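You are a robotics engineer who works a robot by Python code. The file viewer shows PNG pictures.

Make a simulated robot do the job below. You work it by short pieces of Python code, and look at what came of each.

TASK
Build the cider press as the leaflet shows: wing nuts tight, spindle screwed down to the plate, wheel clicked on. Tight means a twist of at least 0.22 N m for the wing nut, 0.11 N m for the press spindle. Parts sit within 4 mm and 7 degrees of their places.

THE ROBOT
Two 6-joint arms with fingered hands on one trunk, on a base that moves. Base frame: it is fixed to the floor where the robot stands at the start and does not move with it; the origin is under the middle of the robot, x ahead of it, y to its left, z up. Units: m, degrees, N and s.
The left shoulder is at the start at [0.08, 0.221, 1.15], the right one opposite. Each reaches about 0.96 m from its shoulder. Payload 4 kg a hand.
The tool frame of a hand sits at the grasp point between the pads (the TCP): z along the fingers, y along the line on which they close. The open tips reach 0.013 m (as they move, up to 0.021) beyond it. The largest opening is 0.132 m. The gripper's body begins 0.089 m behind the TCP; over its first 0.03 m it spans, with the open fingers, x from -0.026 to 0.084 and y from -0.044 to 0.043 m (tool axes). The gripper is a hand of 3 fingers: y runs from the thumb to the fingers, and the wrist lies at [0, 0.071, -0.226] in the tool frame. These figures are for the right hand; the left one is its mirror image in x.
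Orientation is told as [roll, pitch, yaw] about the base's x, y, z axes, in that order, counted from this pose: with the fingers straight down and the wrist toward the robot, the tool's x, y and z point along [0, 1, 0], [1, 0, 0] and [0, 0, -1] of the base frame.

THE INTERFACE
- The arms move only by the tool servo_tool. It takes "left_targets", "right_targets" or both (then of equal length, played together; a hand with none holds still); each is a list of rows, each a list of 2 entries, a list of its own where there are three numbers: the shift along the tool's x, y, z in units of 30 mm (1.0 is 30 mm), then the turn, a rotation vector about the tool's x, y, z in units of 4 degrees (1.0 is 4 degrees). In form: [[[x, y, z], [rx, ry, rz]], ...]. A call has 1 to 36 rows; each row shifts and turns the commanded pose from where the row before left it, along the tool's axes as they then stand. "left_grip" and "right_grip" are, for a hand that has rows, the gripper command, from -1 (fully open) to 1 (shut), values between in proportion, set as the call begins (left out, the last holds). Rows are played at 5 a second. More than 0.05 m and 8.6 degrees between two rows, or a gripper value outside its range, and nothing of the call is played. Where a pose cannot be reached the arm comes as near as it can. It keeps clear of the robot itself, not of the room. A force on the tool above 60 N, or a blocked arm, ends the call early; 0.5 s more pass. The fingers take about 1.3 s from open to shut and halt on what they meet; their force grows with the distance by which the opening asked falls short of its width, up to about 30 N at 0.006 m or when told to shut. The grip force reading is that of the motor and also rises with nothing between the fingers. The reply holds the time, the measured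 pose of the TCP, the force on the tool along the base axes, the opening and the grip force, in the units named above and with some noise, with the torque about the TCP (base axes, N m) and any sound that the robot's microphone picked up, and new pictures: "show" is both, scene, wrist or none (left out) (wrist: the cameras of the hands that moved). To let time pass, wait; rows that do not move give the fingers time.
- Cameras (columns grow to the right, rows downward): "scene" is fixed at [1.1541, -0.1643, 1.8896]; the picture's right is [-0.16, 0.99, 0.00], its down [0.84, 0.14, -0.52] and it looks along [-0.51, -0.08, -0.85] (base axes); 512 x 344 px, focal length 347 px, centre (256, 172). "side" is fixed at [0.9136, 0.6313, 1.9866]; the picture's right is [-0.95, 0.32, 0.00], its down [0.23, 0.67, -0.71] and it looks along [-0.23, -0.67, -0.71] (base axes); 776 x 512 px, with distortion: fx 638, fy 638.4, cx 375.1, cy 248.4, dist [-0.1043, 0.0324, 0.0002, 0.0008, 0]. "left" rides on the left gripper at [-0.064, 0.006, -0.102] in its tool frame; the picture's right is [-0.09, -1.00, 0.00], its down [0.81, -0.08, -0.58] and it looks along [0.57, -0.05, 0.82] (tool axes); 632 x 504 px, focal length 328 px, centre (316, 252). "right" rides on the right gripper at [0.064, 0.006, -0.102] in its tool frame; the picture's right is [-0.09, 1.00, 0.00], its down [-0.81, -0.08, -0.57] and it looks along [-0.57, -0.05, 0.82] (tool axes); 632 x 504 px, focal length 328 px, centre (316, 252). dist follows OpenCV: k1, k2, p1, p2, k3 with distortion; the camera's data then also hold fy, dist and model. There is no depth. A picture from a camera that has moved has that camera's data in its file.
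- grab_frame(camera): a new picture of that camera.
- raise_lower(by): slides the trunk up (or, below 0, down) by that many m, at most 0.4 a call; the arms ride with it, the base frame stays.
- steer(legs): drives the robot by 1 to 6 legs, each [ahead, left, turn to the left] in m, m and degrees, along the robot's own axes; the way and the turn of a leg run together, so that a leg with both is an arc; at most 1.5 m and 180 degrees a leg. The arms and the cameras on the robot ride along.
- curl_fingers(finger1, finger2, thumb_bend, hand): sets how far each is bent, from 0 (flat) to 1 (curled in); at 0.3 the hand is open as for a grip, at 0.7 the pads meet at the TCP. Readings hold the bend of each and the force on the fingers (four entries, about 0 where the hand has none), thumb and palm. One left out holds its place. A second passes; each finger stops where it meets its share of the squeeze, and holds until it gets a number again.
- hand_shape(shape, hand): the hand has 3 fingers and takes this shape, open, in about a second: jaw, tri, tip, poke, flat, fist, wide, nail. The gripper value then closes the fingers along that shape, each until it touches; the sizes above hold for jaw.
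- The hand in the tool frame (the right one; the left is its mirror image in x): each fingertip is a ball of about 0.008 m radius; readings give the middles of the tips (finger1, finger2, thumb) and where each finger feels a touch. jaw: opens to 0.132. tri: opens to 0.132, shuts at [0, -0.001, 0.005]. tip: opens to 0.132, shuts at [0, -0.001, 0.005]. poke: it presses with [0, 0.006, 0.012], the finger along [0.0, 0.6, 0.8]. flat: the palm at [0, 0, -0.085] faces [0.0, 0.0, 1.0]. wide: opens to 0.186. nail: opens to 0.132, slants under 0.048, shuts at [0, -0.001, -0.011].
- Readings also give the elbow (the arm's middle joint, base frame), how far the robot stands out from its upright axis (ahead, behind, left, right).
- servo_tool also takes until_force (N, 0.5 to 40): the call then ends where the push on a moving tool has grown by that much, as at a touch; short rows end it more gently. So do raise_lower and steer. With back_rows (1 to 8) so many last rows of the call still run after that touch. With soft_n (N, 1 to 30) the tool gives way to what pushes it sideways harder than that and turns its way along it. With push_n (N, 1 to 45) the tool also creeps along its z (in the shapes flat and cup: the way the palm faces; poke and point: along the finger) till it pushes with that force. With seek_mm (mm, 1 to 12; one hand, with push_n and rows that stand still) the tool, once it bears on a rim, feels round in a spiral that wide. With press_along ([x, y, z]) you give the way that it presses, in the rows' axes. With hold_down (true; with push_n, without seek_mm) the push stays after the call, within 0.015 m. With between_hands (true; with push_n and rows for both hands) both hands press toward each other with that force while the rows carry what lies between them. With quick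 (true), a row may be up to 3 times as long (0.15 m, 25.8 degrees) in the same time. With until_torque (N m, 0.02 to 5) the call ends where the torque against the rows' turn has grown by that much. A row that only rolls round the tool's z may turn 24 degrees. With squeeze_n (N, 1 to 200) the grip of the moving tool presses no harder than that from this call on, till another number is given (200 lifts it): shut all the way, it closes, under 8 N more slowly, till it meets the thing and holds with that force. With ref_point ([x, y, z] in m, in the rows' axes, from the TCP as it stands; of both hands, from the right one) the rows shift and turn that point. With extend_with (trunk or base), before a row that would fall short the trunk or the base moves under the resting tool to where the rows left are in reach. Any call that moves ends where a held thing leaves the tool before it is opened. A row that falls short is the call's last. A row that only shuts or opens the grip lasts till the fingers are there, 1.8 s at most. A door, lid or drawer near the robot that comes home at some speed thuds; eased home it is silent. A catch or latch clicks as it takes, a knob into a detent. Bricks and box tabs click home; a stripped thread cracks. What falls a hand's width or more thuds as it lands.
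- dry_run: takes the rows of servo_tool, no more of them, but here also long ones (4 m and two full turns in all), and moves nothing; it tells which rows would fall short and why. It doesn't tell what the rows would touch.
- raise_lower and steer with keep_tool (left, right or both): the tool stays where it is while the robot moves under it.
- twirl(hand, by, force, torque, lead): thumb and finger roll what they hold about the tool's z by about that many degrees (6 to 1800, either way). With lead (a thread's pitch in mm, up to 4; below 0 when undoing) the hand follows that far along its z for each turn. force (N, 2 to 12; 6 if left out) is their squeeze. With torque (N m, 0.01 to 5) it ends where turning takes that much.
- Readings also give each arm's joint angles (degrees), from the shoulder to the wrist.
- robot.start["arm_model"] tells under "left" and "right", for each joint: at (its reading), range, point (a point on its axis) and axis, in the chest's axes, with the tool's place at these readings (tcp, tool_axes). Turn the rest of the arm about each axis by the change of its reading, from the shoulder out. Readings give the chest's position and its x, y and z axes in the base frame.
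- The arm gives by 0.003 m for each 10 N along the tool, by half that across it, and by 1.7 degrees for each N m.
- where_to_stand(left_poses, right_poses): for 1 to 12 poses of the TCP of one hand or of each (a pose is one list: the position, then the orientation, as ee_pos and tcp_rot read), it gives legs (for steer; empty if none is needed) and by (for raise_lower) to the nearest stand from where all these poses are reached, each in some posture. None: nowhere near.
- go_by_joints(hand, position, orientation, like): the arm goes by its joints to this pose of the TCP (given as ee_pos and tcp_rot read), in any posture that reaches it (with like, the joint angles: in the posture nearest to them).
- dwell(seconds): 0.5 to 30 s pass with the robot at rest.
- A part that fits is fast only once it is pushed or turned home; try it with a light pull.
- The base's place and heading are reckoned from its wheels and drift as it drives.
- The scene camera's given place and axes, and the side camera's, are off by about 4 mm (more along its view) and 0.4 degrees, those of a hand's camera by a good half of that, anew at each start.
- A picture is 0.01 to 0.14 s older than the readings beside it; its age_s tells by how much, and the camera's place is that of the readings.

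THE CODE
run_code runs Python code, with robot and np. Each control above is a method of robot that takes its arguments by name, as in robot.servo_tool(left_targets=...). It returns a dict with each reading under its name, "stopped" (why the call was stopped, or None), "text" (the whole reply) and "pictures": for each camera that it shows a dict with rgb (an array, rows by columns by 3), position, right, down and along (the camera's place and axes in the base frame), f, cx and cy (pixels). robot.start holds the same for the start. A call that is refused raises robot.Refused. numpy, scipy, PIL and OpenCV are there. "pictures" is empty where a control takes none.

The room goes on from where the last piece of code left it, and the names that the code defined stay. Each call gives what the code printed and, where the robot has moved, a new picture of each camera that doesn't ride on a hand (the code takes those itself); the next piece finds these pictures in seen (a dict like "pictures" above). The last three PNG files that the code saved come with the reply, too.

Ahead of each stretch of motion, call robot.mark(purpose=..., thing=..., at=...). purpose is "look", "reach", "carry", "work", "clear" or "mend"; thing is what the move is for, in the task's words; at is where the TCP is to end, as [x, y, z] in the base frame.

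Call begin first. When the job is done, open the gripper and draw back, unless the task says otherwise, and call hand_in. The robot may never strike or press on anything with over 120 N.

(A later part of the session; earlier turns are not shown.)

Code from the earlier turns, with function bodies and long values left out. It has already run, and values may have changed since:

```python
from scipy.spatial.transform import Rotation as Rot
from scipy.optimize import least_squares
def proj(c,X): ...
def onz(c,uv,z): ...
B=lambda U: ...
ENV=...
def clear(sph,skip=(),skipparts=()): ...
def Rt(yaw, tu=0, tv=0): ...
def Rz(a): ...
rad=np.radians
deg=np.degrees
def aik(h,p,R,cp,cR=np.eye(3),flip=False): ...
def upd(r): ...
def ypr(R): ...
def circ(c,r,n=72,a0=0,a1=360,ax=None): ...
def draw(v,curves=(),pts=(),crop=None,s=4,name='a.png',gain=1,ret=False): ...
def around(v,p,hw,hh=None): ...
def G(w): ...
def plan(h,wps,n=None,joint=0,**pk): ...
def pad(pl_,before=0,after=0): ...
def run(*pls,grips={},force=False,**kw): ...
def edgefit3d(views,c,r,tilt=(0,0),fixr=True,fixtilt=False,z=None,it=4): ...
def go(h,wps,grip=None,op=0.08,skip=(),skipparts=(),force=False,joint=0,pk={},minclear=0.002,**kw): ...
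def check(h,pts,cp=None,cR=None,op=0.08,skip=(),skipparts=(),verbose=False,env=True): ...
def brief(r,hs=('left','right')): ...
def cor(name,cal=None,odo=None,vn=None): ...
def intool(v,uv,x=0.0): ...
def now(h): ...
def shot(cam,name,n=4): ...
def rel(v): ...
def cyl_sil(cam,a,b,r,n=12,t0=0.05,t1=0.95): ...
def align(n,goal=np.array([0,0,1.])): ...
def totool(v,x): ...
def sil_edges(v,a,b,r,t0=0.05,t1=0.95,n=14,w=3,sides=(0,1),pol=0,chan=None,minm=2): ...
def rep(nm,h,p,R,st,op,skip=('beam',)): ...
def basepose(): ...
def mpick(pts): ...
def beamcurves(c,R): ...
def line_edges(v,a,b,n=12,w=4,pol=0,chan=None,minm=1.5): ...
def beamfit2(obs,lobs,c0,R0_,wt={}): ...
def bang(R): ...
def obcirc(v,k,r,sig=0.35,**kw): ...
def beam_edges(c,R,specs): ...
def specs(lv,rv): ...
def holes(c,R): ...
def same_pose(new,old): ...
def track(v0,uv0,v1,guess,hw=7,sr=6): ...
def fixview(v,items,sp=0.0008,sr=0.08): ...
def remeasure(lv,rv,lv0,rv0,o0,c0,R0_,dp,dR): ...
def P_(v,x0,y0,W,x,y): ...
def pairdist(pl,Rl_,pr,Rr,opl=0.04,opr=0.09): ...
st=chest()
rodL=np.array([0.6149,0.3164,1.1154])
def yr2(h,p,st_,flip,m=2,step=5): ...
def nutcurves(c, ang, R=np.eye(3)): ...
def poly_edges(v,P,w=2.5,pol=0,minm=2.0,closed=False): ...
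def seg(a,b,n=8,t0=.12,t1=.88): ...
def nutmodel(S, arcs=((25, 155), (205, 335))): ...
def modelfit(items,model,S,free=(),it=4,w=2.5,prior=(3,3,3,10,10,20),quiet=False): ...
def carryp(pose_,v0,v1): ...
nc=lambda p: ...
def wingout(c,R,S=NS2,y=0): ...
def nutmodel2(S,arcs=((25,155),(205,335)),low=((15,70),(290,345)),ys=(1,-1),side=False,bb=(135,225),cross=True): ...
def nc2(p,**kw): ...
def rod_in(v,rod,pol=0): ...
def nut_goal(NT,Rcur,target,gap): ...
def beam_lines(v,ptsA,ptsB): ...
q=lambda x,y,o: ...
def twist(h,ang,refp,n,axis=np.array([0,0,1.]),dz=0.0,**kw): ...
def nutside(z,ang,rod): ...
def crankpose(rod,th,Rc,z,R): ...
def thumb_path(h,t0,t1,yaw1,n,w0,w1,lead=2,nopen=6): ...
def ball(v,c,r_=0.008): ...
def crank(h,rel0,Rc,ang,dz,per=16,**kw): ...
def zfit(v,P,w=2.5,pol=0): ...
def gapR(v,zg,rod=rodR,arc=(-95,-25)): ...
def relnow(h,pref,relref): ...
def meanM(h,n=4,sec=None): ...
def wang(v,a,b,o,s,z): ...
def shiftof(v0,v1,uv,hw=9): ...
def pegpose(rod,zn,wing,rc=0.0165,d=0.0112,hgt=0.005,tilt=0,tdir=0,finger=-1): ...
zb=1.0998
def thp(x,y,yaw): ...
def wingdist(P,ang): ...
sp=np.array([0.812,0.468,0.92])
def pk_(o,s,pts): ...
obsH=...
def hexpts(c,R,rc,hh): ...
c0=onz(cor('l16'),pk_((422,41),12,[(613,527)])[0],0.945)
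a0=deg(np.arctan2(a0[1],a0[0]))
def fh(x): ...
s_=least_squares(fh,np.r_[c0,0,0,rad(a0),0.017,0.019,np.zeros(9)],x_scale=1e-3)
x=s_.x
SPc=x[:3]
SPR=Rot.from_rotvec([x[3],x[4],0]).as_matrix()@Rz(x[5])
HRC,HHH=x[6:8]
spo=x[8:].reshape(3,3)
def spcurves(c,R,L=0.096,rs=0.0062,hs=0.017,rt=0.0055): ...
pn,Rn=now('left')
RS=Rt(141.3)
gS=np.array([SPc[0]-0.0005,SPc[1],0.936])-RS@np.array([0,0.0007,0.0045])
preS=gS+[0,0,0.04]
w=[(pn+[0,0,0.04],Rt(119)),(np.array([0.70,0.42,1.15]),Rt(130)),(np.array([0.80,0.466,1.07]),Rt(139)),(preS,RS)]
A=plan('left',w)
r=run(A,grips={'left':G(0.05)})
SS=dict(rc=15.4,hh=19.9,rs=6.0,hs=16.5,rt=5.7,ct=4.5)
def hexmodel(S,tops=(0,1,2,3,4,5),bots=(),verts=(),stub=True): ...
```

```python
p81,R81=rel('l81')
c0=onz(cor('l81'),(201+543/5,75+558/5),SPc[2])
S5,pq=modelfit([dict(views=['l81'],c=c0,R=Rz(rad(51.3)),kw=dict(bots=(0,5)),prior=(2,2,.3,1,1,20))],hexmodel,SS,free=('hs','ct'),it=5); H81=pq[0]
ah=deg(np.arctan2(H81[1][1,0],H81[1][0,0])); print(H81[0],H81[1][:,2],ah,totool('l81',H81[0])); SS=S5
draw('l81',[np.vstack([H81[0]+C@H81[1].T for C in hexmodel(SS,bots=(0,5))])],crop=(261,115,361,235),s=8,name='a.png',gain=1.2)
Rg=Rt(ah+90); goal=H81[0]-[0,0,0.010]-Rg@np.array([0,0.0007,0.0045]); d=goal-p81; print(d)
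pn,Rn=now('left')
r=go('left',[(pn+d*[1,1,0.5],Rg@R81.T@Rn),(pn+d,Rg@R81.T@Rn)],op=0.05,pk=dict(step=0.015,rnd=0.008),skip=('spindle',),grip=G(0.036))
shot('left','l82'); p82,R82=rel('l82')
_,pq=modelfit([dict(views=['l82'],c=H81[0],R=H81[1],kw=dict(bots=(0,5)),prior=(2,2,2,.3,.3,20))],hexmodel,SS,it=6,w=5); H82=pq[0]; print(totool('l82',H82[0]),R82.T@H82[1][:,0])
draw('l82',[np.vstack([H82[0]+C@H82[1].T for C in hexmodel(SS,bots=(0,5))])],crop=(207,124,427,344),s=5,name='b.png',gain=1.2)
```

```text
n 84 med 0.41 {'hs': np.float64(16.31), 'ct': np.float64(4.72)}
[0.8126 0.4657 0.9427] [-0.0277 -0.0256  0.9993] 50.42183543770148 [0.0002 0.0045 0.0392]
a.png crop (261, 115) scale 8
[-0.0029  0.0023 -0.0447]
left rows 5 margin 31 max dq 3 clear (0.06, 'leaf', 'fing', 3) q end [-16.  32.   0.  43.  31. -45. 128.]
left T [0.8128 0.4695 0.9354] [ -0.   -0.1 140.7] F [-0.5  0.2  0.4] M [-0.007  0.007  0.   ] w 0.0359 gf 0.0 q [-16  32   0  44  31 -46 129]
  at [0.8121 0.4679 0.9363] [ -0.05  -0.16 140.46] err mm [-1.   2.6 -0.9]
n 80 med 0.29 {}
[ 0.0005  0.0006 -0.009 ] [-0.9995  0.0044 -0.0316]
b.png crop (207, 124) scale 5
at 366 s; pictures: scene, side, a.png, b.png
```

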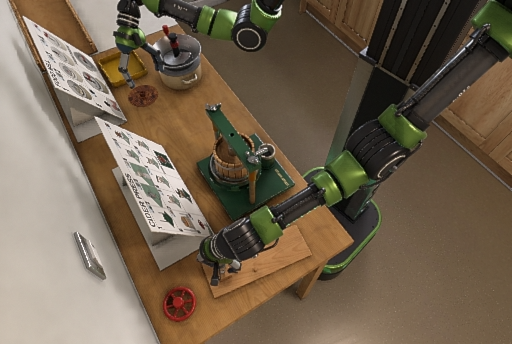

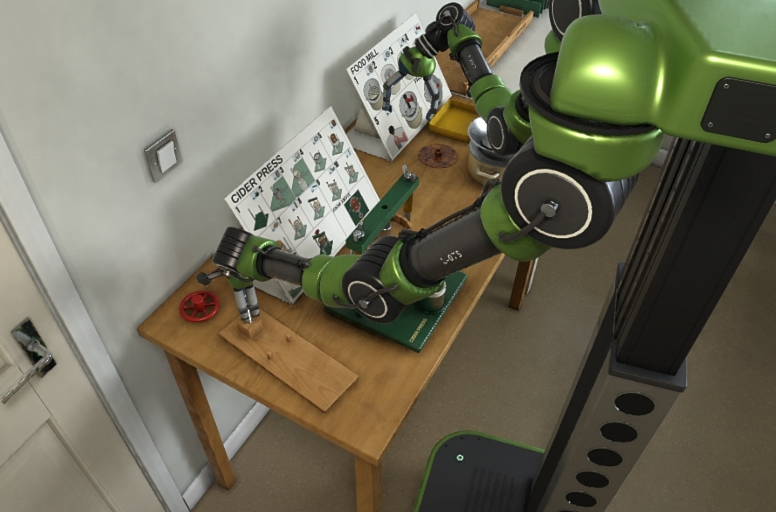

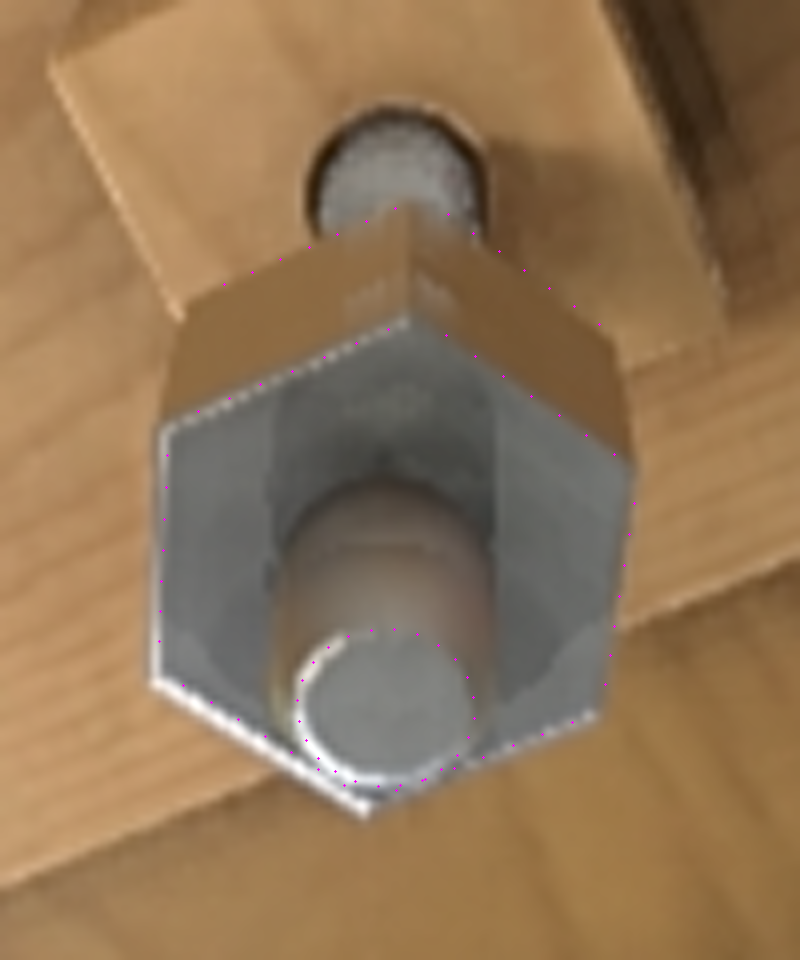

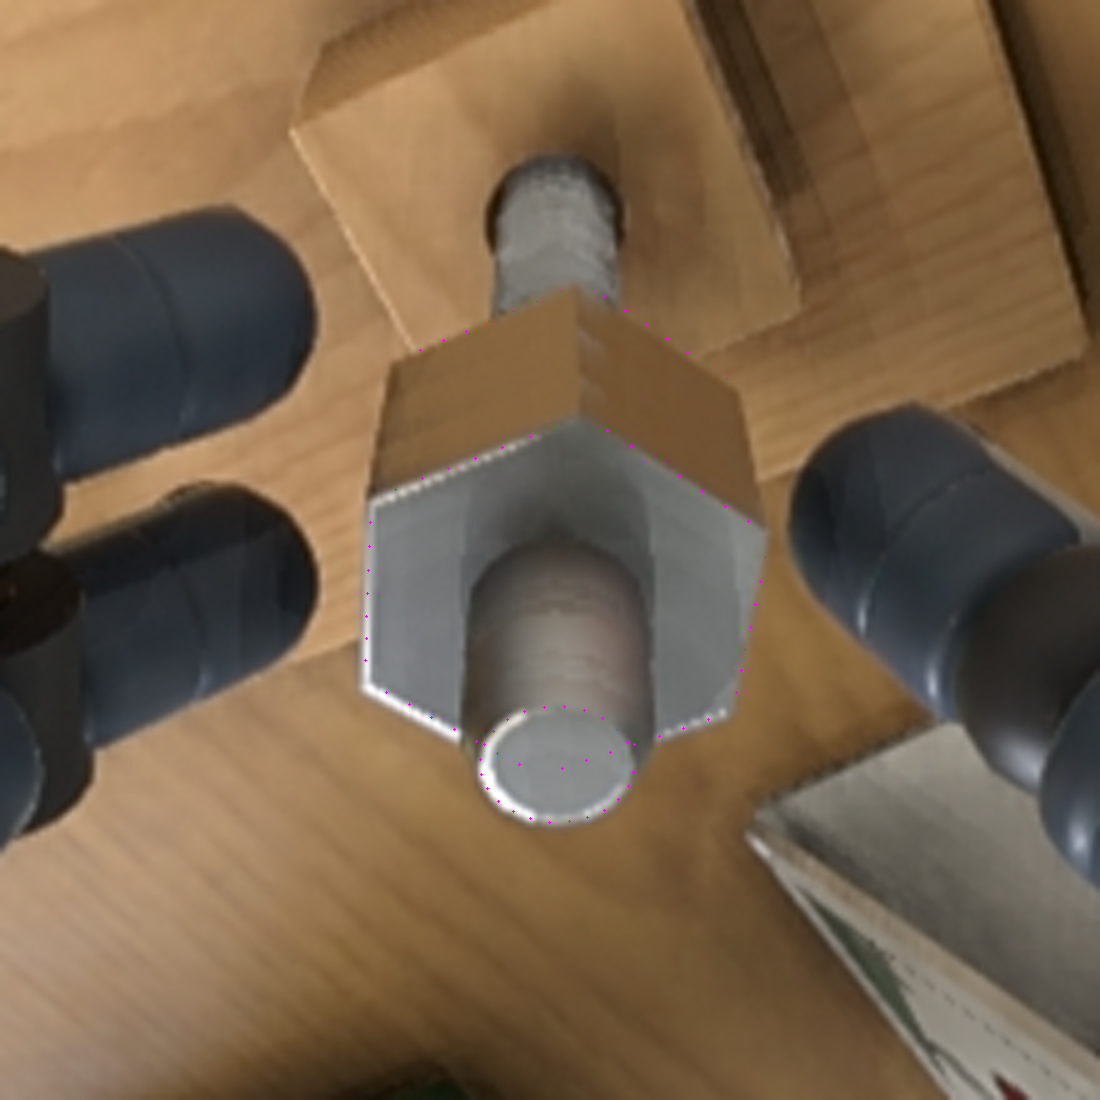

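```python
rows=[[[0,0,-0.0025/0.03],[0,0,0]]]+[[[0,0,0],[0,0,0]]]*7
r=upd(robot.servo_tool(left_targets=rows,left_grip=1.0,squeeze_n=18)); brief(r,('left',))
print(r['left_finger forces'],r['left_fingertips'],r.get('left_touch'))
shot('left','l83'); p83,R83=rel('l83')
_,pq=modelfit([dict(views=['l83'],c=H81[0]+[0,0,0.0025],R=H81[1],kw=dict(bots=(0,5),tops=(0,1,4,5)),prior=(2,2,2,3,3,20))],hexmodel,SS,it=7,w=5); H83=pq[0]; print(totool('l83',H83[0]),R83.T@H83[1][:,0],R83.T@H83[1][:,2])
draw('l83',[np.vstack([H83[0]+C@H83[1].T for C in hexmodel(SS,bots=(0,5))])],crop=(207,124,427,344),s=5,name='b.png',gain=1.2)
```

```text
left T [0.8121 0.468  0.9378] [ -0.1   0.  140.7] F [0.1 0.1 0.1] M [-0.015  0.013  0.01 ] w 0.0225 gf 17.9 q [-16  31   0  45  31 -46 129]
[8.1, 8.5, 0.1, 0.0, 16.5, 0.0] [[-0.0122, 0.0198, 0.0052], [0.012, 0.0181, 0.005], [-0.0004, -0.0172, 0.0029]] [[-0.0091, 0.0147, 0.0047], [0.008, 0.0142, 0.0048], [0.0004, -0.0115, 0.0037]]
n 43 med 0.4 {}
[ 0.0056 -0.0022 -0.0024] [-0.9897  0.1218 -0.0757] [ 0.0803  0.0334 -0.9962]
b.png crop (207, 124) scale 5
at 368 s; pictures: scene, side, b.png
```

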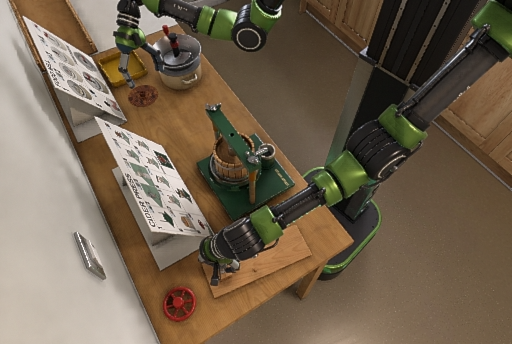

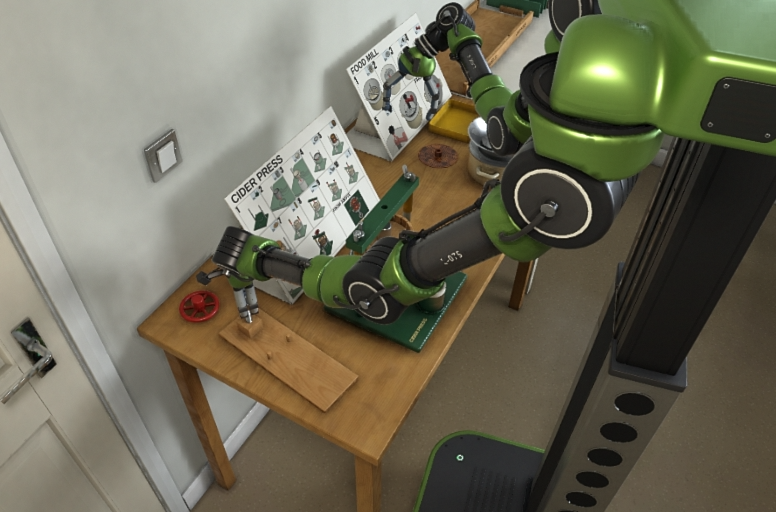

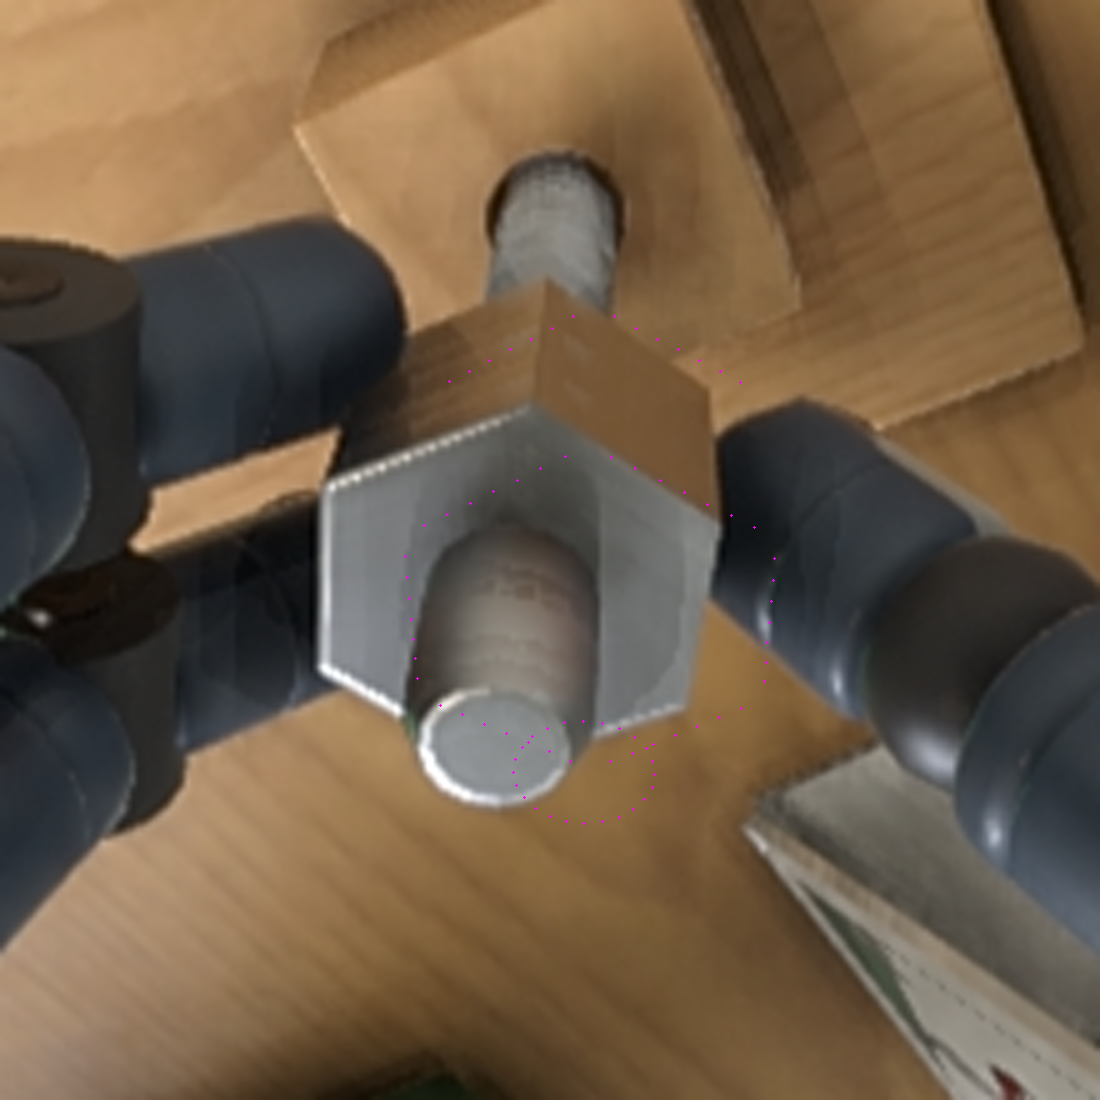

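```python
PCc=np.array([0.6138,0.2086,zb])
robot.mark(purpose='carry',thing='press spindle',at=[float(x) for x in B(PCc+[0,0,0.045])])
pn,Rn=now('left')
r=go('left',[(pn+[0,0,0.042],Rn)],op=0.023,pk=dict(step=0.006,ease=False),skip=('spindle',),until_force=6)
print(r['left_finger forces'])
shot('left','l84'); shot('right','r93'); p84,R84=rel('l84')
c0=p84+R84@intool('l84',(207+520/5,124+580/5)); print(totool('l84',c0))
_,pq=modelfit([dict(views=['l84'],c=c0,R=Rz(rad(50)),kw=dict(bots=(0,5),tops=(0,1,4,5)),prior=(2,2,2,3,3,20))],hexmodel,SS,it=7,w=4); H84=pq[0]; print(totool('l84',H84[0]),R84.T@H84[1][:,0],R84.T@H84[1][:,2])
draw('l84',[np.vstack([H84[0]+C@H84[1].T for C in hexmodel(SS,bots=(0,5))]),spcurves(*H84)[2]],crop=(207,104,427,324),s=5,name='b.png',gain=1.2)
draw('r93',spcurves(*H84),crop=around('r93',H84[0]-[0,0,0.04],32,42),s=12,name='a.png',gain=1.2)
```

```text
left rows 8 margin 33 max dq 2 clear (0.067, 'leaf', 'fing', 0) q end [-15.  29.   0.  56.  27. -54. 134.]
left T [0.8107 0.4692 0.9803] [ -0.1   0.  140.7] F [-0.5  1.5 -1.3] M [ 0.008 -0.021  0.02 ] w 0.0227 gf 18.3 q [-16  28   0  57  27 -54 135]
  at [0.8122 0.4667 0.9817] [ -0.14  -0.14 140.36] err mm [-0.5 -0.4  1.9]
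[8.7, 8.4, 0.0, 0.0, 16.9, 0.0]
[ 0.      0.0013 -0.0079]
n 48 med 0.27 {}
[-0.0031  0.001  -0.0122] [-0.9978  0.0351 -0.0567] [ 0.0619  0.1727 -0.983 ]
b.png crop (207, 104) scale 5
a.png crop (182, 292) scale 12
at 370 s; pictures: scene, side, b.png, a.png
```

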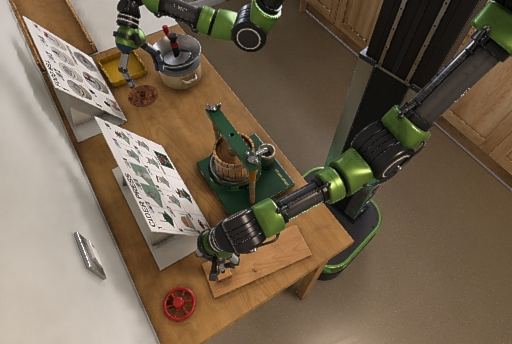

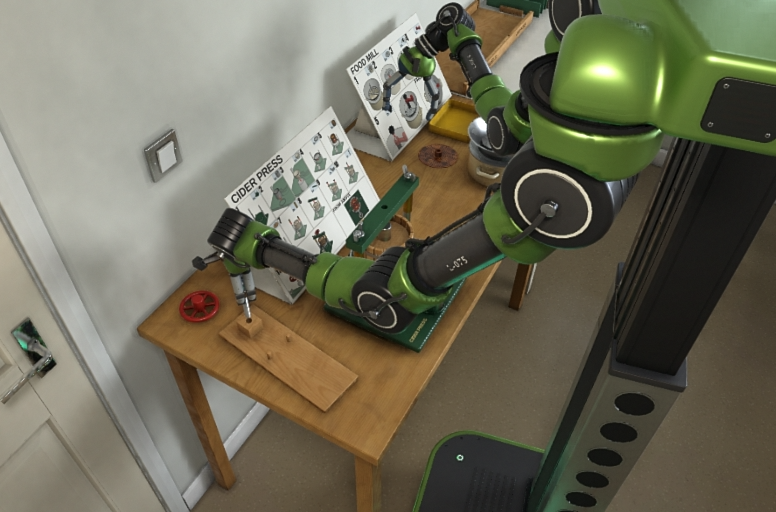

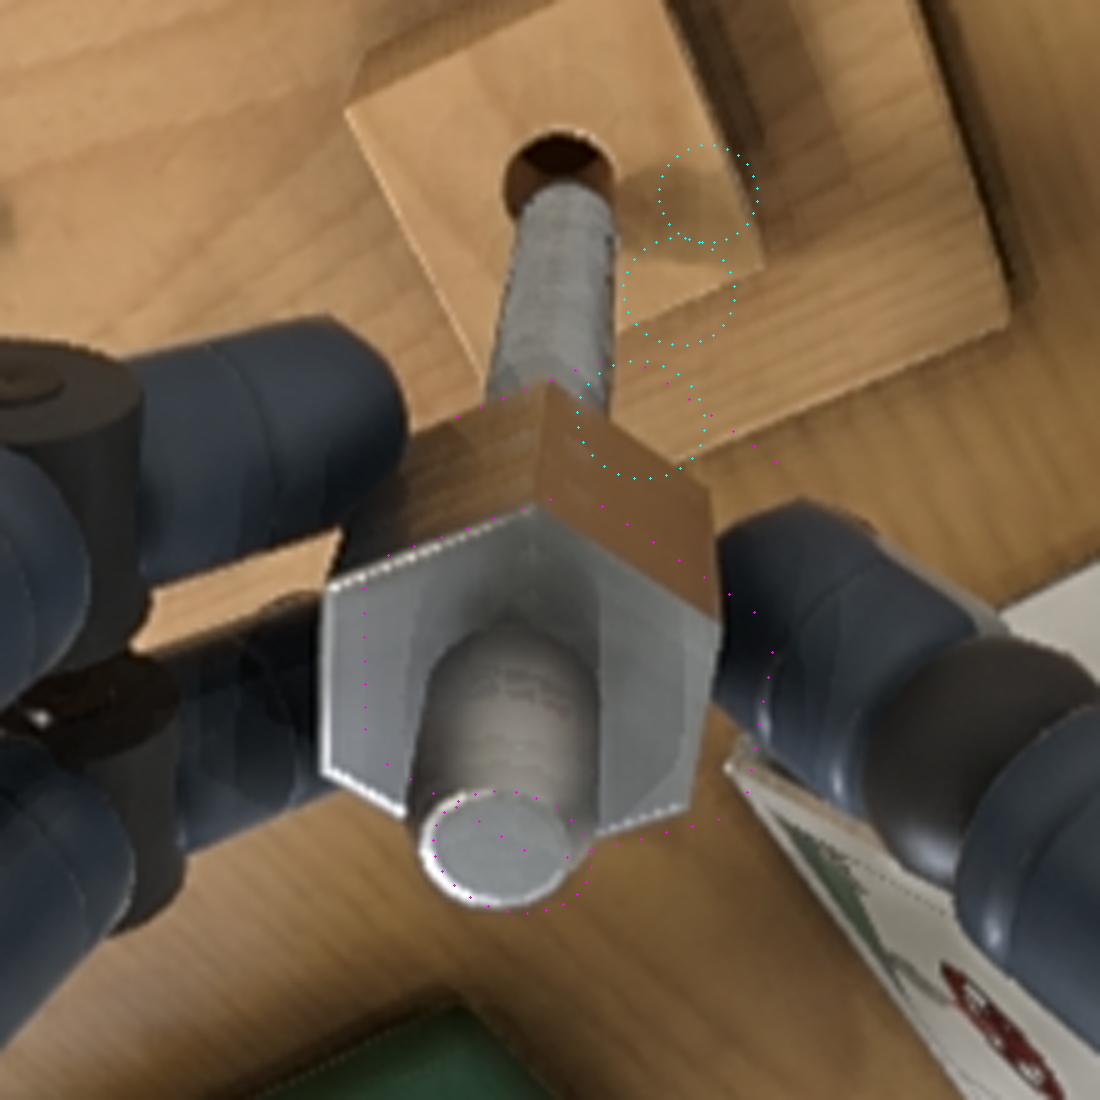

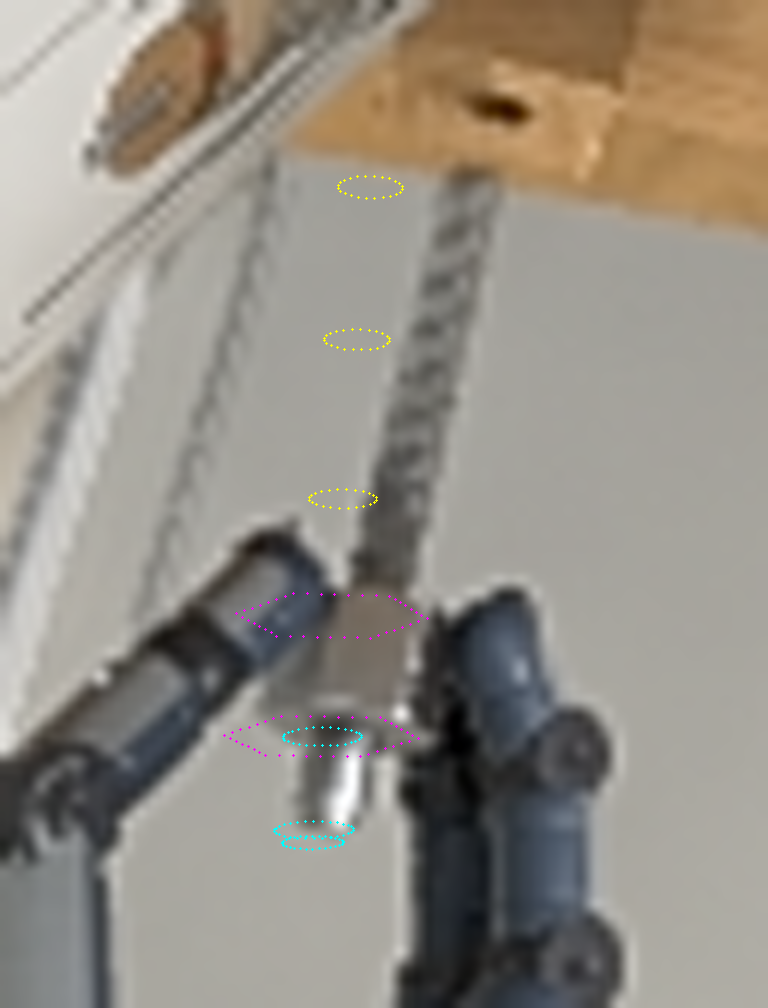

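```python
def spfit(v,c,R,picks=None,extra=(),prior=1.0,L=0.094):
    """pose of the spindle from the hand camera: picked corners, then edges of collar, stub and thread"""
    cam=cor(v)
    def un(x): return c+x[:3]*1e-3,Rot.from_rotvec(rad(x[3:6])).as_matrix()@R
    x=np.zeros(6)
    if picks:
        def f0(x):
            cc,RR=un(x); return np.r_[np.concatenate([proj(cam,cc+RR@(np.array(P_)*1e-3))[0]-uv for P_,uv in picks]),x*0.02]
        x=least_squares(f0,x).x
    M=hexmodel(SS,bots=(0,5),tops=(0,1,4,5),verts=())
    for k in range(4):
        cc,RR=un(x); obs=[(C,poly_edges(v,cc+C@RR.T,2.0)) for C in M]
        sil=[(cam,sil_edges(v,cc-RR[:,2]*0.055,cc-RR[:,2]*L,0.0057,w=3,n=16))]+[(cor(e),sil_edges(e,cc-RR[:,2]*0.025,cc-RR[:,2]*L,0.0057,w=2,n=16)) for e in extra]
        def f1(x):
            cc,RR=un(x); o=[]
            for C,E in obs:
                if E: o.append(((proj(cam,cc+C[[e[0] for e in E]]@RR.T)-np.array([e[1] for e in E]))*np.array([e[2] for e in E])).sum(1))
            for cm,E in sil:
                Ls=[proj(cm,P_) for P_ in cyl_sil(cm,cc-RR[:,2]*0.03,cc-RR[:,2]*L,0.0057,2,0,1)]
                o.append([((Ls[s][1]-Ls[s][0])[0]*(uv-Ls[s][0])[1]-(Ls[s][1]-Ls[s][0])[1]*(uv-Ls[s][0])[0])/np.linalg.norm(Ls[s][1]-Ls[s][0]) for s,uv in E])
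            return np.r_[np.concatenate(o),x*0.02*prior]
        s=least_squares(f1,x,loss='soft_l1',f_scale=0.3,jac='3-point'); x=s.x
    cc,RR=un(x); Rv=rel(v)[1]; print(v,'med',np.median(np.abs(s.fun)).round(2),'top in tool',totool(v,cc),'axis',Rv.T@RR[:,2],'x',Rv.T@RR[:,0],'world axis',RR[:,2]); return cc,RR
hc=lambda i,z=0:(15.4*np.cos(rad(60*i)),15.4*np.sin(rad(60*i)),z)
o4=(207,104); pk=lambda x,y:np.array(q(x,y,o4))
picks=[(hc(0),pk(538,505)),(hc(1),pk(328,587)),(hc(2),pk(324,774)),(hc(5),pk(721,626)),(hc(4),pk(687,809)),(hc(0,-19.9),pk(552,381)),(hc(5,-19.9),pk(709,490)),((0,0,16.3),pk(499,848))]
H84=spfit('l84',c0,Rz(rad(50)),picks)
def spdraw(H,L=0.0945): return [np.vstack([H[0]+C@H[1].T for C in hexmodel(SS,bots=(0,5))]),np.vstack([circ(H[0]-H[1][:,2]*z,0.0057,28,ax=H[1]) for z in (0.05,L)])]
draw('l84',spdraw(H84),crop=(207,104,427,324),s=5,name='b.png',gain=1.2)
draw('r93',spdraw(H84),crop=(182,292,246,376),s=12,name='a.png',gain=1.2)
```

```text
l84 med 0.21 top in tool [ 0.0003  0.0039 -0.0085] axis [ 0.0187  0.0452 -0.9988] x [-0.9998 -0.0024 -0.0189] world axis [-0.0465  0.011   0.9989]
b.png crop (207, 104) scale 5
a.png crop (182, 292) scale 12
at 370 s; pictures: b.png, a.png
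```

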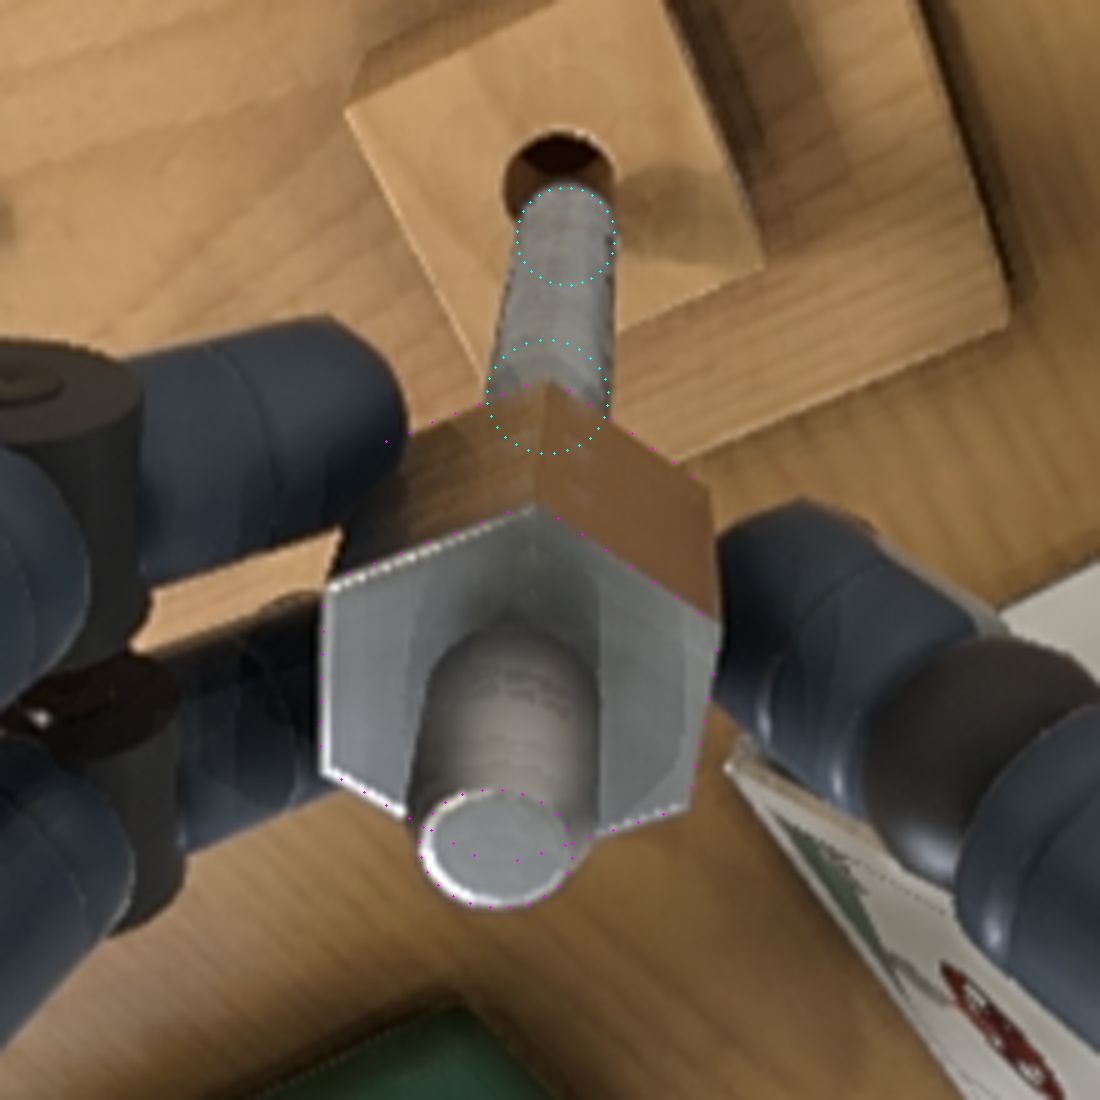

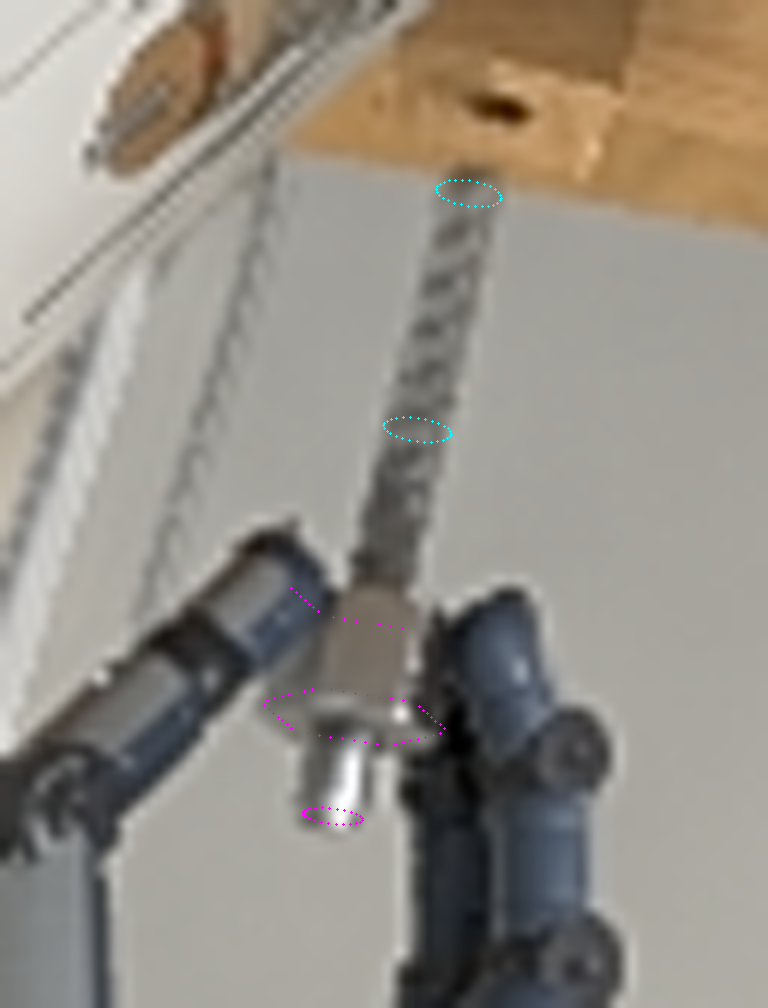

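```python
LS=0.0965
ST=(totool('l84',H84[0]),R84.T@H84[1])
def sp_goal(ST,Rcur,target,gap):
    Rg=align(Rcur@ST[1][:,2])@Rcur
    return target+[0,0,gap+LS]-Rg@ST[0],Rg
hov,Rh=sp_goal(ST,Rt(119),PCc,0.014); print(hov,ypr(Rh))
pn,Rn=now('left')
w=[(np.array([0.785,0.445,1.10]),Rt(135)),(np.array([0.715,0.33,1.215]),Rt(126)),(hov+[0.022,0.025,0.014],Rh),(hov,Rh)]
A=plan('left',w); check('left',A['pts'],op=0.023,skip=('spindle',))
for p,R in A['pts']:
    P_=np.array([p+R@(ST[0]-ST[1][:,2]*z) for z in (0.03,0.06,LS)]); print(p.round(3),clear([(x,0.006,'held') for x in P_],skip=('spindle',)),aik('left',p,R,*st,False)['m'].round())
print(pairdist(hov,Rh,*now('right'),0.02,0.092))
```

```text
[0.6156 0.2056 1.2016] [  1.08  -2.59 118.98]
left rows 15 margin 10 max dq 8 clear (0.064, 'nutR', 'fing', 14) q end [-48.  24.   0. 103.  15. -92. 162.]
[0.808 0.463 1.   ] (0.066, 'table', 'held') 36.0
[0.801 0.457 1.032] (0.096, 'leaf', 'held') 34.0
[0.793 0.451 1.064] (0.098, 'leaf', 'held') 32.0
[0.784 0.441 1.094] (0.101, 'leaf', 'held') 30.0
[0.773 0.424 1.12 ] (0.107, 'leaf', 'held') 28.0
[0.759 0.403 1.142] (0.116, 'leaf', 'held') 26.0
[0.746 0.381 1.164] (0.116, 'nutL', 'held') 24.0
[0.733 0.359 1.186] (0.095, 'nutL', 'held') 21.0
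[0.718 0.336 1.204] (0.074, 'nutL', 'held') 19.0
[0.7   0.311 1.213] (0.055, 'nutL', 'held') 18.0
[0.68  0.285 1.215] (0.041, 'nutL', 'held') 16.0
[0.659 0.258 1.215] (0.033, 'beam', 'held') 14.0
[0.638 0.232 1.212] (0.02, 'beam', 'held') 12.0
[0.623 0.214 1.206] (0.014, 'beam', 'held') 11.0
[0.616 0.206 1.202] (0.01, 'beam', 'held') 10.0
(0.18, 'palm', 'elbow')
at 370 s; pictures: none, as the robot has not moved
```

```python
r=run(A); print(r['left_finger forces'])
shot('left','l85'); shot('right','r94'); p85,R85=rel('l85')
H85=spfit('l85',p85+R85@ST[0],R85@ST[1])
fh_=edgefit3d([('l85',dict(a0=-30,a1=90,w=4))],PCc,0.0065,fixtilt=True,z=zb); print(fh_['c'],fh_['rms'])
tip=H85[0]-LS*H85[1][:,2]; print('tip',tip,'tip - hole',(tip-fh_['c'])*1000)
draw('l85',spdraw(H85,LS)+[circ(fh_['c'],0.0065,40)],crop=(247,104,387,304),s=5,name='b.png',gain=1.3)
draw('r94',spdraw(H85,LS)+[circ(fh_['c'],0.0065,20)],crop=around('r94',PCc+[0,0,0.04],36,56),s=9,name='a.png',gain=1.2)
```

```text
left T [0.6159 0.2087 1.2003] [  1.5  -2.5 119.2] F [-0.3 -0.3 -1.4] M [0.02  0.022 0.01 ] w 0.0227 gf 17.8 q [-48  23   0 104  15 -92 162]
  at [0.6162 0.2075 1.2026] [  1.55  -2.42 119.01] err mm [0.6 1.9 1. ]
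[8.8, 8.3, 0.0, 0.0, 16.0, 0.1]
l85 med 0.3 top in tool [ 0.0002  0.0036 -0.0084] axis [ 0.0231  0.0414 -0.9989] x [-0.9997 -0.0099 -0.0236] world axis [0.0038 0.0011 1.    ]
[0.6102 0.2068 1.0998] 0.49
tip [0.6143 0.2102 1.1146] tip - hole [ 4.1073  3.4321 14.818 ]
b.png crop (247, 104) scale 5
a.png crop (305, 379) scale 9
at 373 s; pictures: scene, side, b.png, a.png
```

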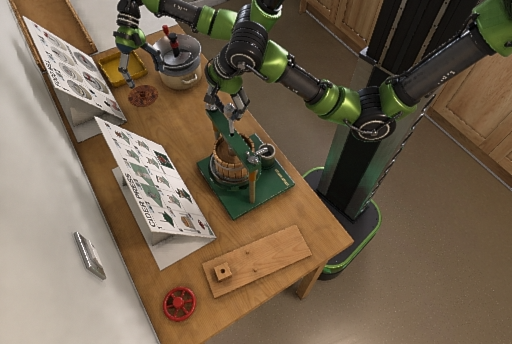

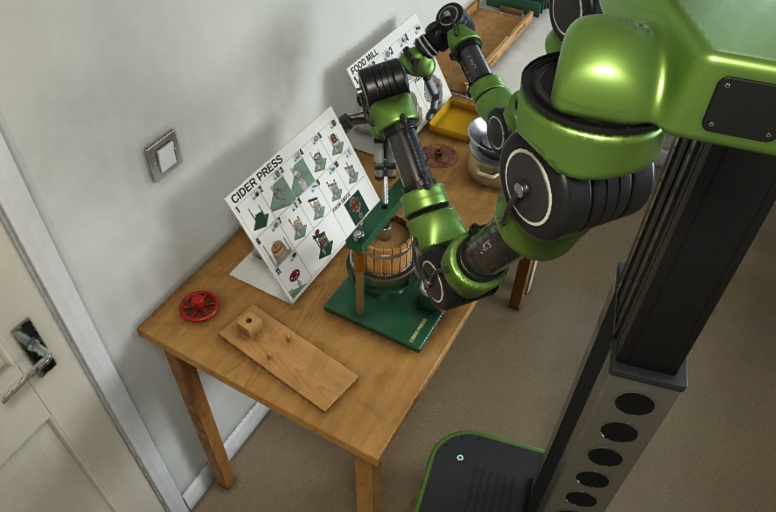

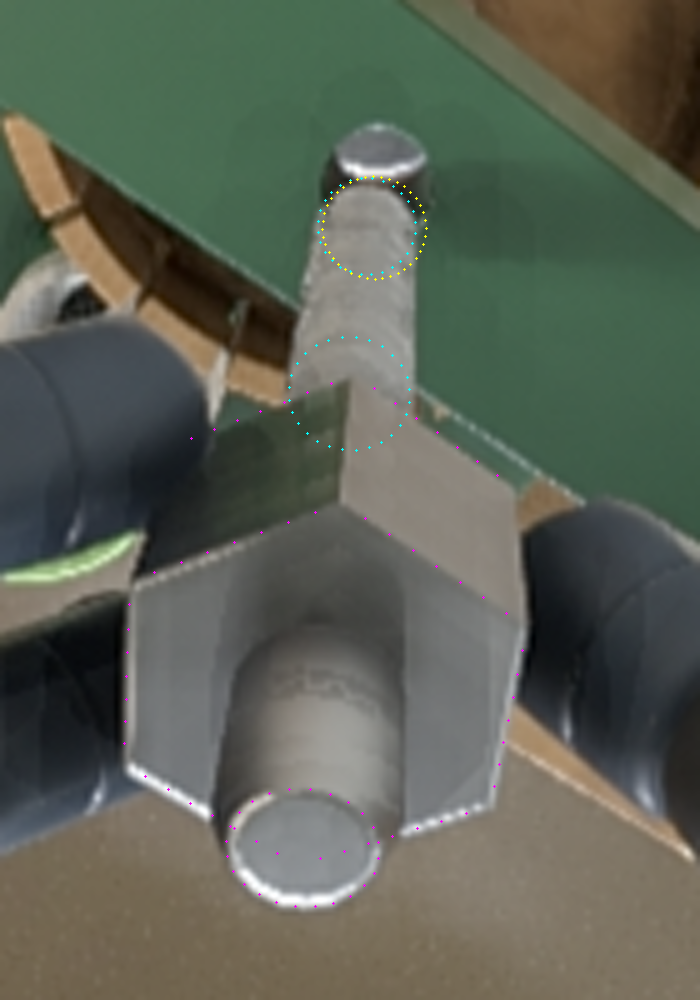

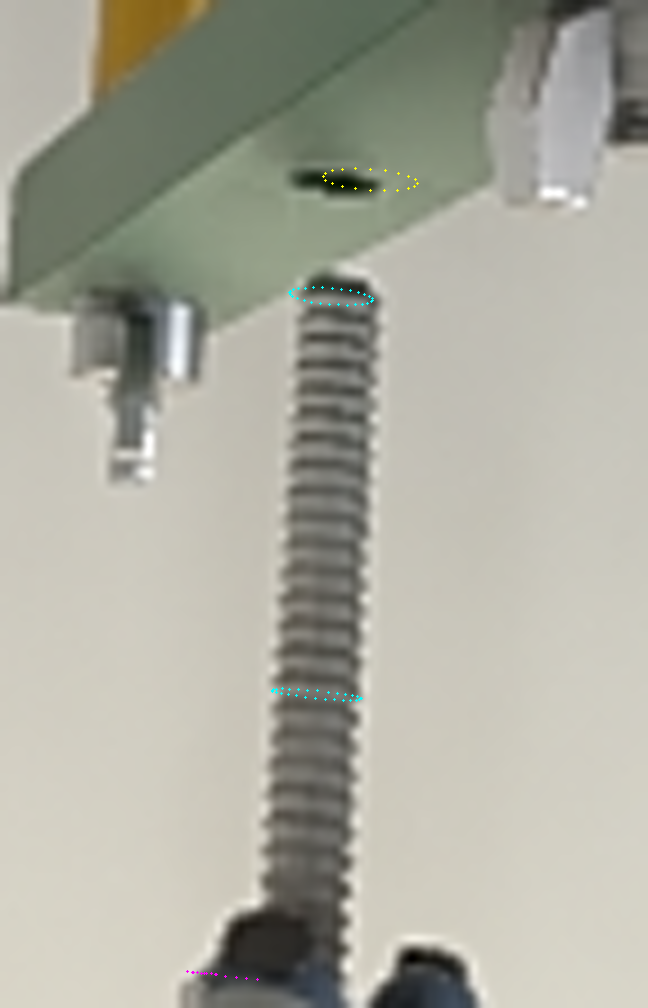

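```python
c0=onz(cor('l85'),q(376,176,(247,104)),zb)
fh_=edgefit3d([('l85',dict(a0=-75,a1=135,w=2))],c0,0.0065,fixtilt=True,z=zb); print(c0,fh_['c'],fh_['rms'])
hole=fh_['c']; print('left: tip - hole',(tip-hole)*1000,'tool',R85.T@(tip-hole)*1000)
def lat_offset(v,a,b,r,n=24,w=3):
    E=sil_edges(v,a,b,r,w=w,n=n,t0=0,t1=1); cam=cor(v); Ls=[proj(cam,P_) for P_ in cyl_sil(cam,a,b,r,2,0,1)]
    e=np.cross([0,0,1.],cam['position']-a); e/=np.linalg.norm(e); sc=(proj(cam,a+e*1e-3)-proj(cam,a))[0]; T_=[];D_=[]
    for s,uv in E:
        t=Ls[s][1]-Ls[s][0]; nn=np.array([t[1],-t[0]])/np.linalg.norm(t); T_.append((uv-Ls[s][0])@t/(t@t)); D_.append((uv-Ls[s][0])@nn/(sc@nn))
    T_=np.array(T_);D_=np.array(D_); sg=np.array([s for s,_ in E])*2-1
    co=np.linalg.lstsq(np.c_[1-T_,T_,sg],D_,rcond=None)[0]; return e,co
e,co=lat_offset('r94',tip+H85[1][:,2]*0.003,tip+H85[1][:,2]*0.063,0.0057); print('right: thread offset mm along',e,co)
hp=onz(cor('r94'),(305+338/9,379+183/9),zb); fr_=edgefit3d([('r94',dict(w=2,pol=1))],hp,0.0065,fixtilt=True,z=zb); print('right: hole offset',(hp-hole)@e*1000,(fr_['c']-hole)@e*1000)
draw('l85',spdraw(H85,LS)+[circ(hole,0.0065,40)],crop=(287,114,357,184),s=14,name='b.png',gain=1.3)
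```

```text
[0.6157 0.2105 1.0998] [0.6157 0.2101 1.0998] 0.24
left: tip - hole [-1.363   0.1061 14.818 ] tool [  1.5397   1.3784 -14.7367]
right: thread offset mm along [ 0.9559  0.2938 -0.    ] [-1.0969  0.4399 -0.5542]
right: hole offset -1.7593078067084122 -1.1690163245220342
b.png crop (287, 114) scale 14
at 373 s; pictures: b.png
```

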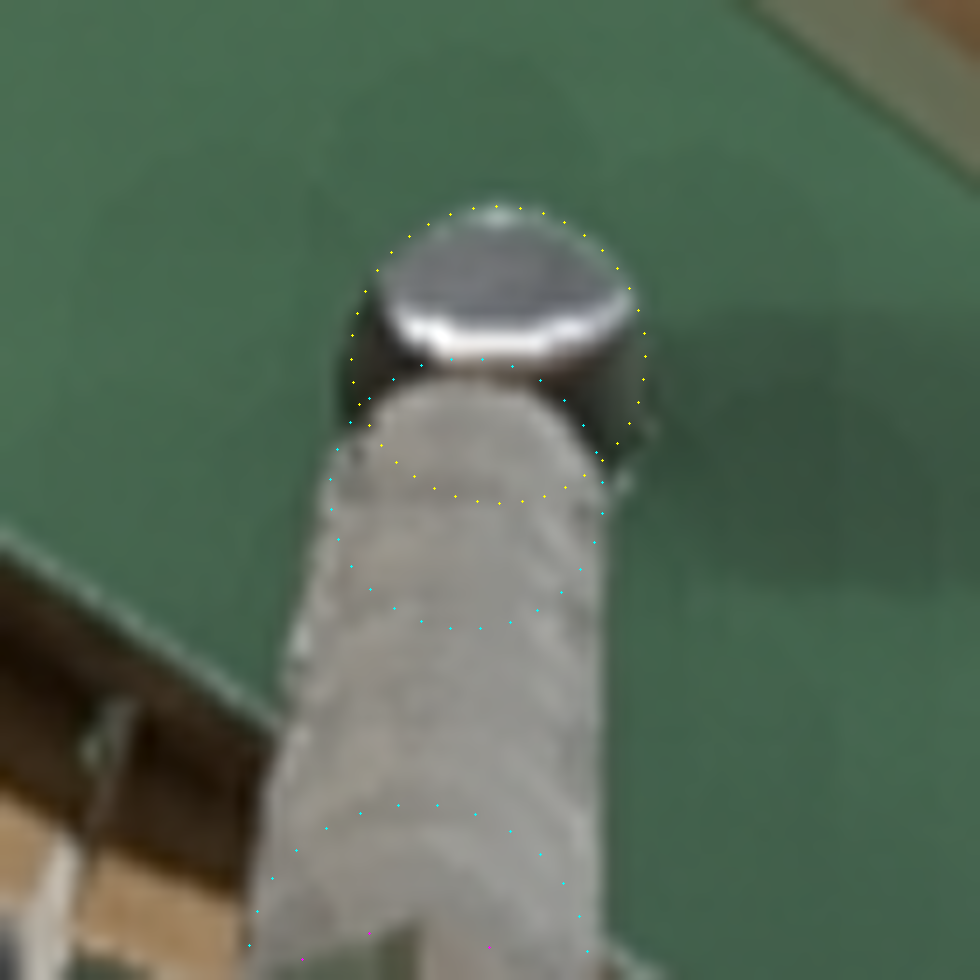

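```python
axw=H85[1][:,2]+0.022*e; axw/=np.linalg.norm(axw); Q=align(axw)
tipw=hole+np.array([-0.00115,0.00045,0.0135])
pn,Rn=now('left'); tip_n=pn+(tipw-p85)
def at_(dz): return (tip_n+np.array([0.00115,-0.00045,dz])-Q@(tipw-p85),Q@Rn)
r=go('left',[at_(-0.009),at_(-0.020),at_(-0.066)],op=0.023,pk=dict(step=0.003,rnd=0.002,ease=False),skip=('spindle',),until_force=3)
print(r['left_finger forces'])
shot('left','l86'); shot('right','r95'); p86,R86=rel('l86')
draw('l86',[],crop=(207,104,427,324),s=5,name='b.png',gain=1.3)
draw('r95',[],crop=around('r95',PCc+[0,0,0.02],56,72),s=7,name='a.png',gain=1.2)
```

```text
left rows 23 margin 10 max dq 1 clear (0.026, 'beam', 'fing', 22) q end [-49.  19.   0.  98.  14. -82. 159.]
STOPPED: stopped in row 19 (left hand): the force on the tool changed by as much as was asked; the commanded pose now lies on the row's line, as far along as the tool got
left T [0.6151 0.2074 1.1503] [  0.2  -2.1 119.3] F [-2.   1.   0.2] M [-0.068 -0.047  0.04 ] w 0.0215 gf 18.2 q [-49  20   0 100  14 -84 160]
  at [0.6155 0.2065 1.1507] [  0.02  -2.11 119.  ] err mm [ 0.3  0.1 14.1]
[10.4, 10.0, 0.0, 0.0, 16.0, 0.1]
b.png crop (207, 104) scale 5
a.png crop (286, 344) scale 7
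at 378 s; pictures: scene, side, b.png, a.png
```

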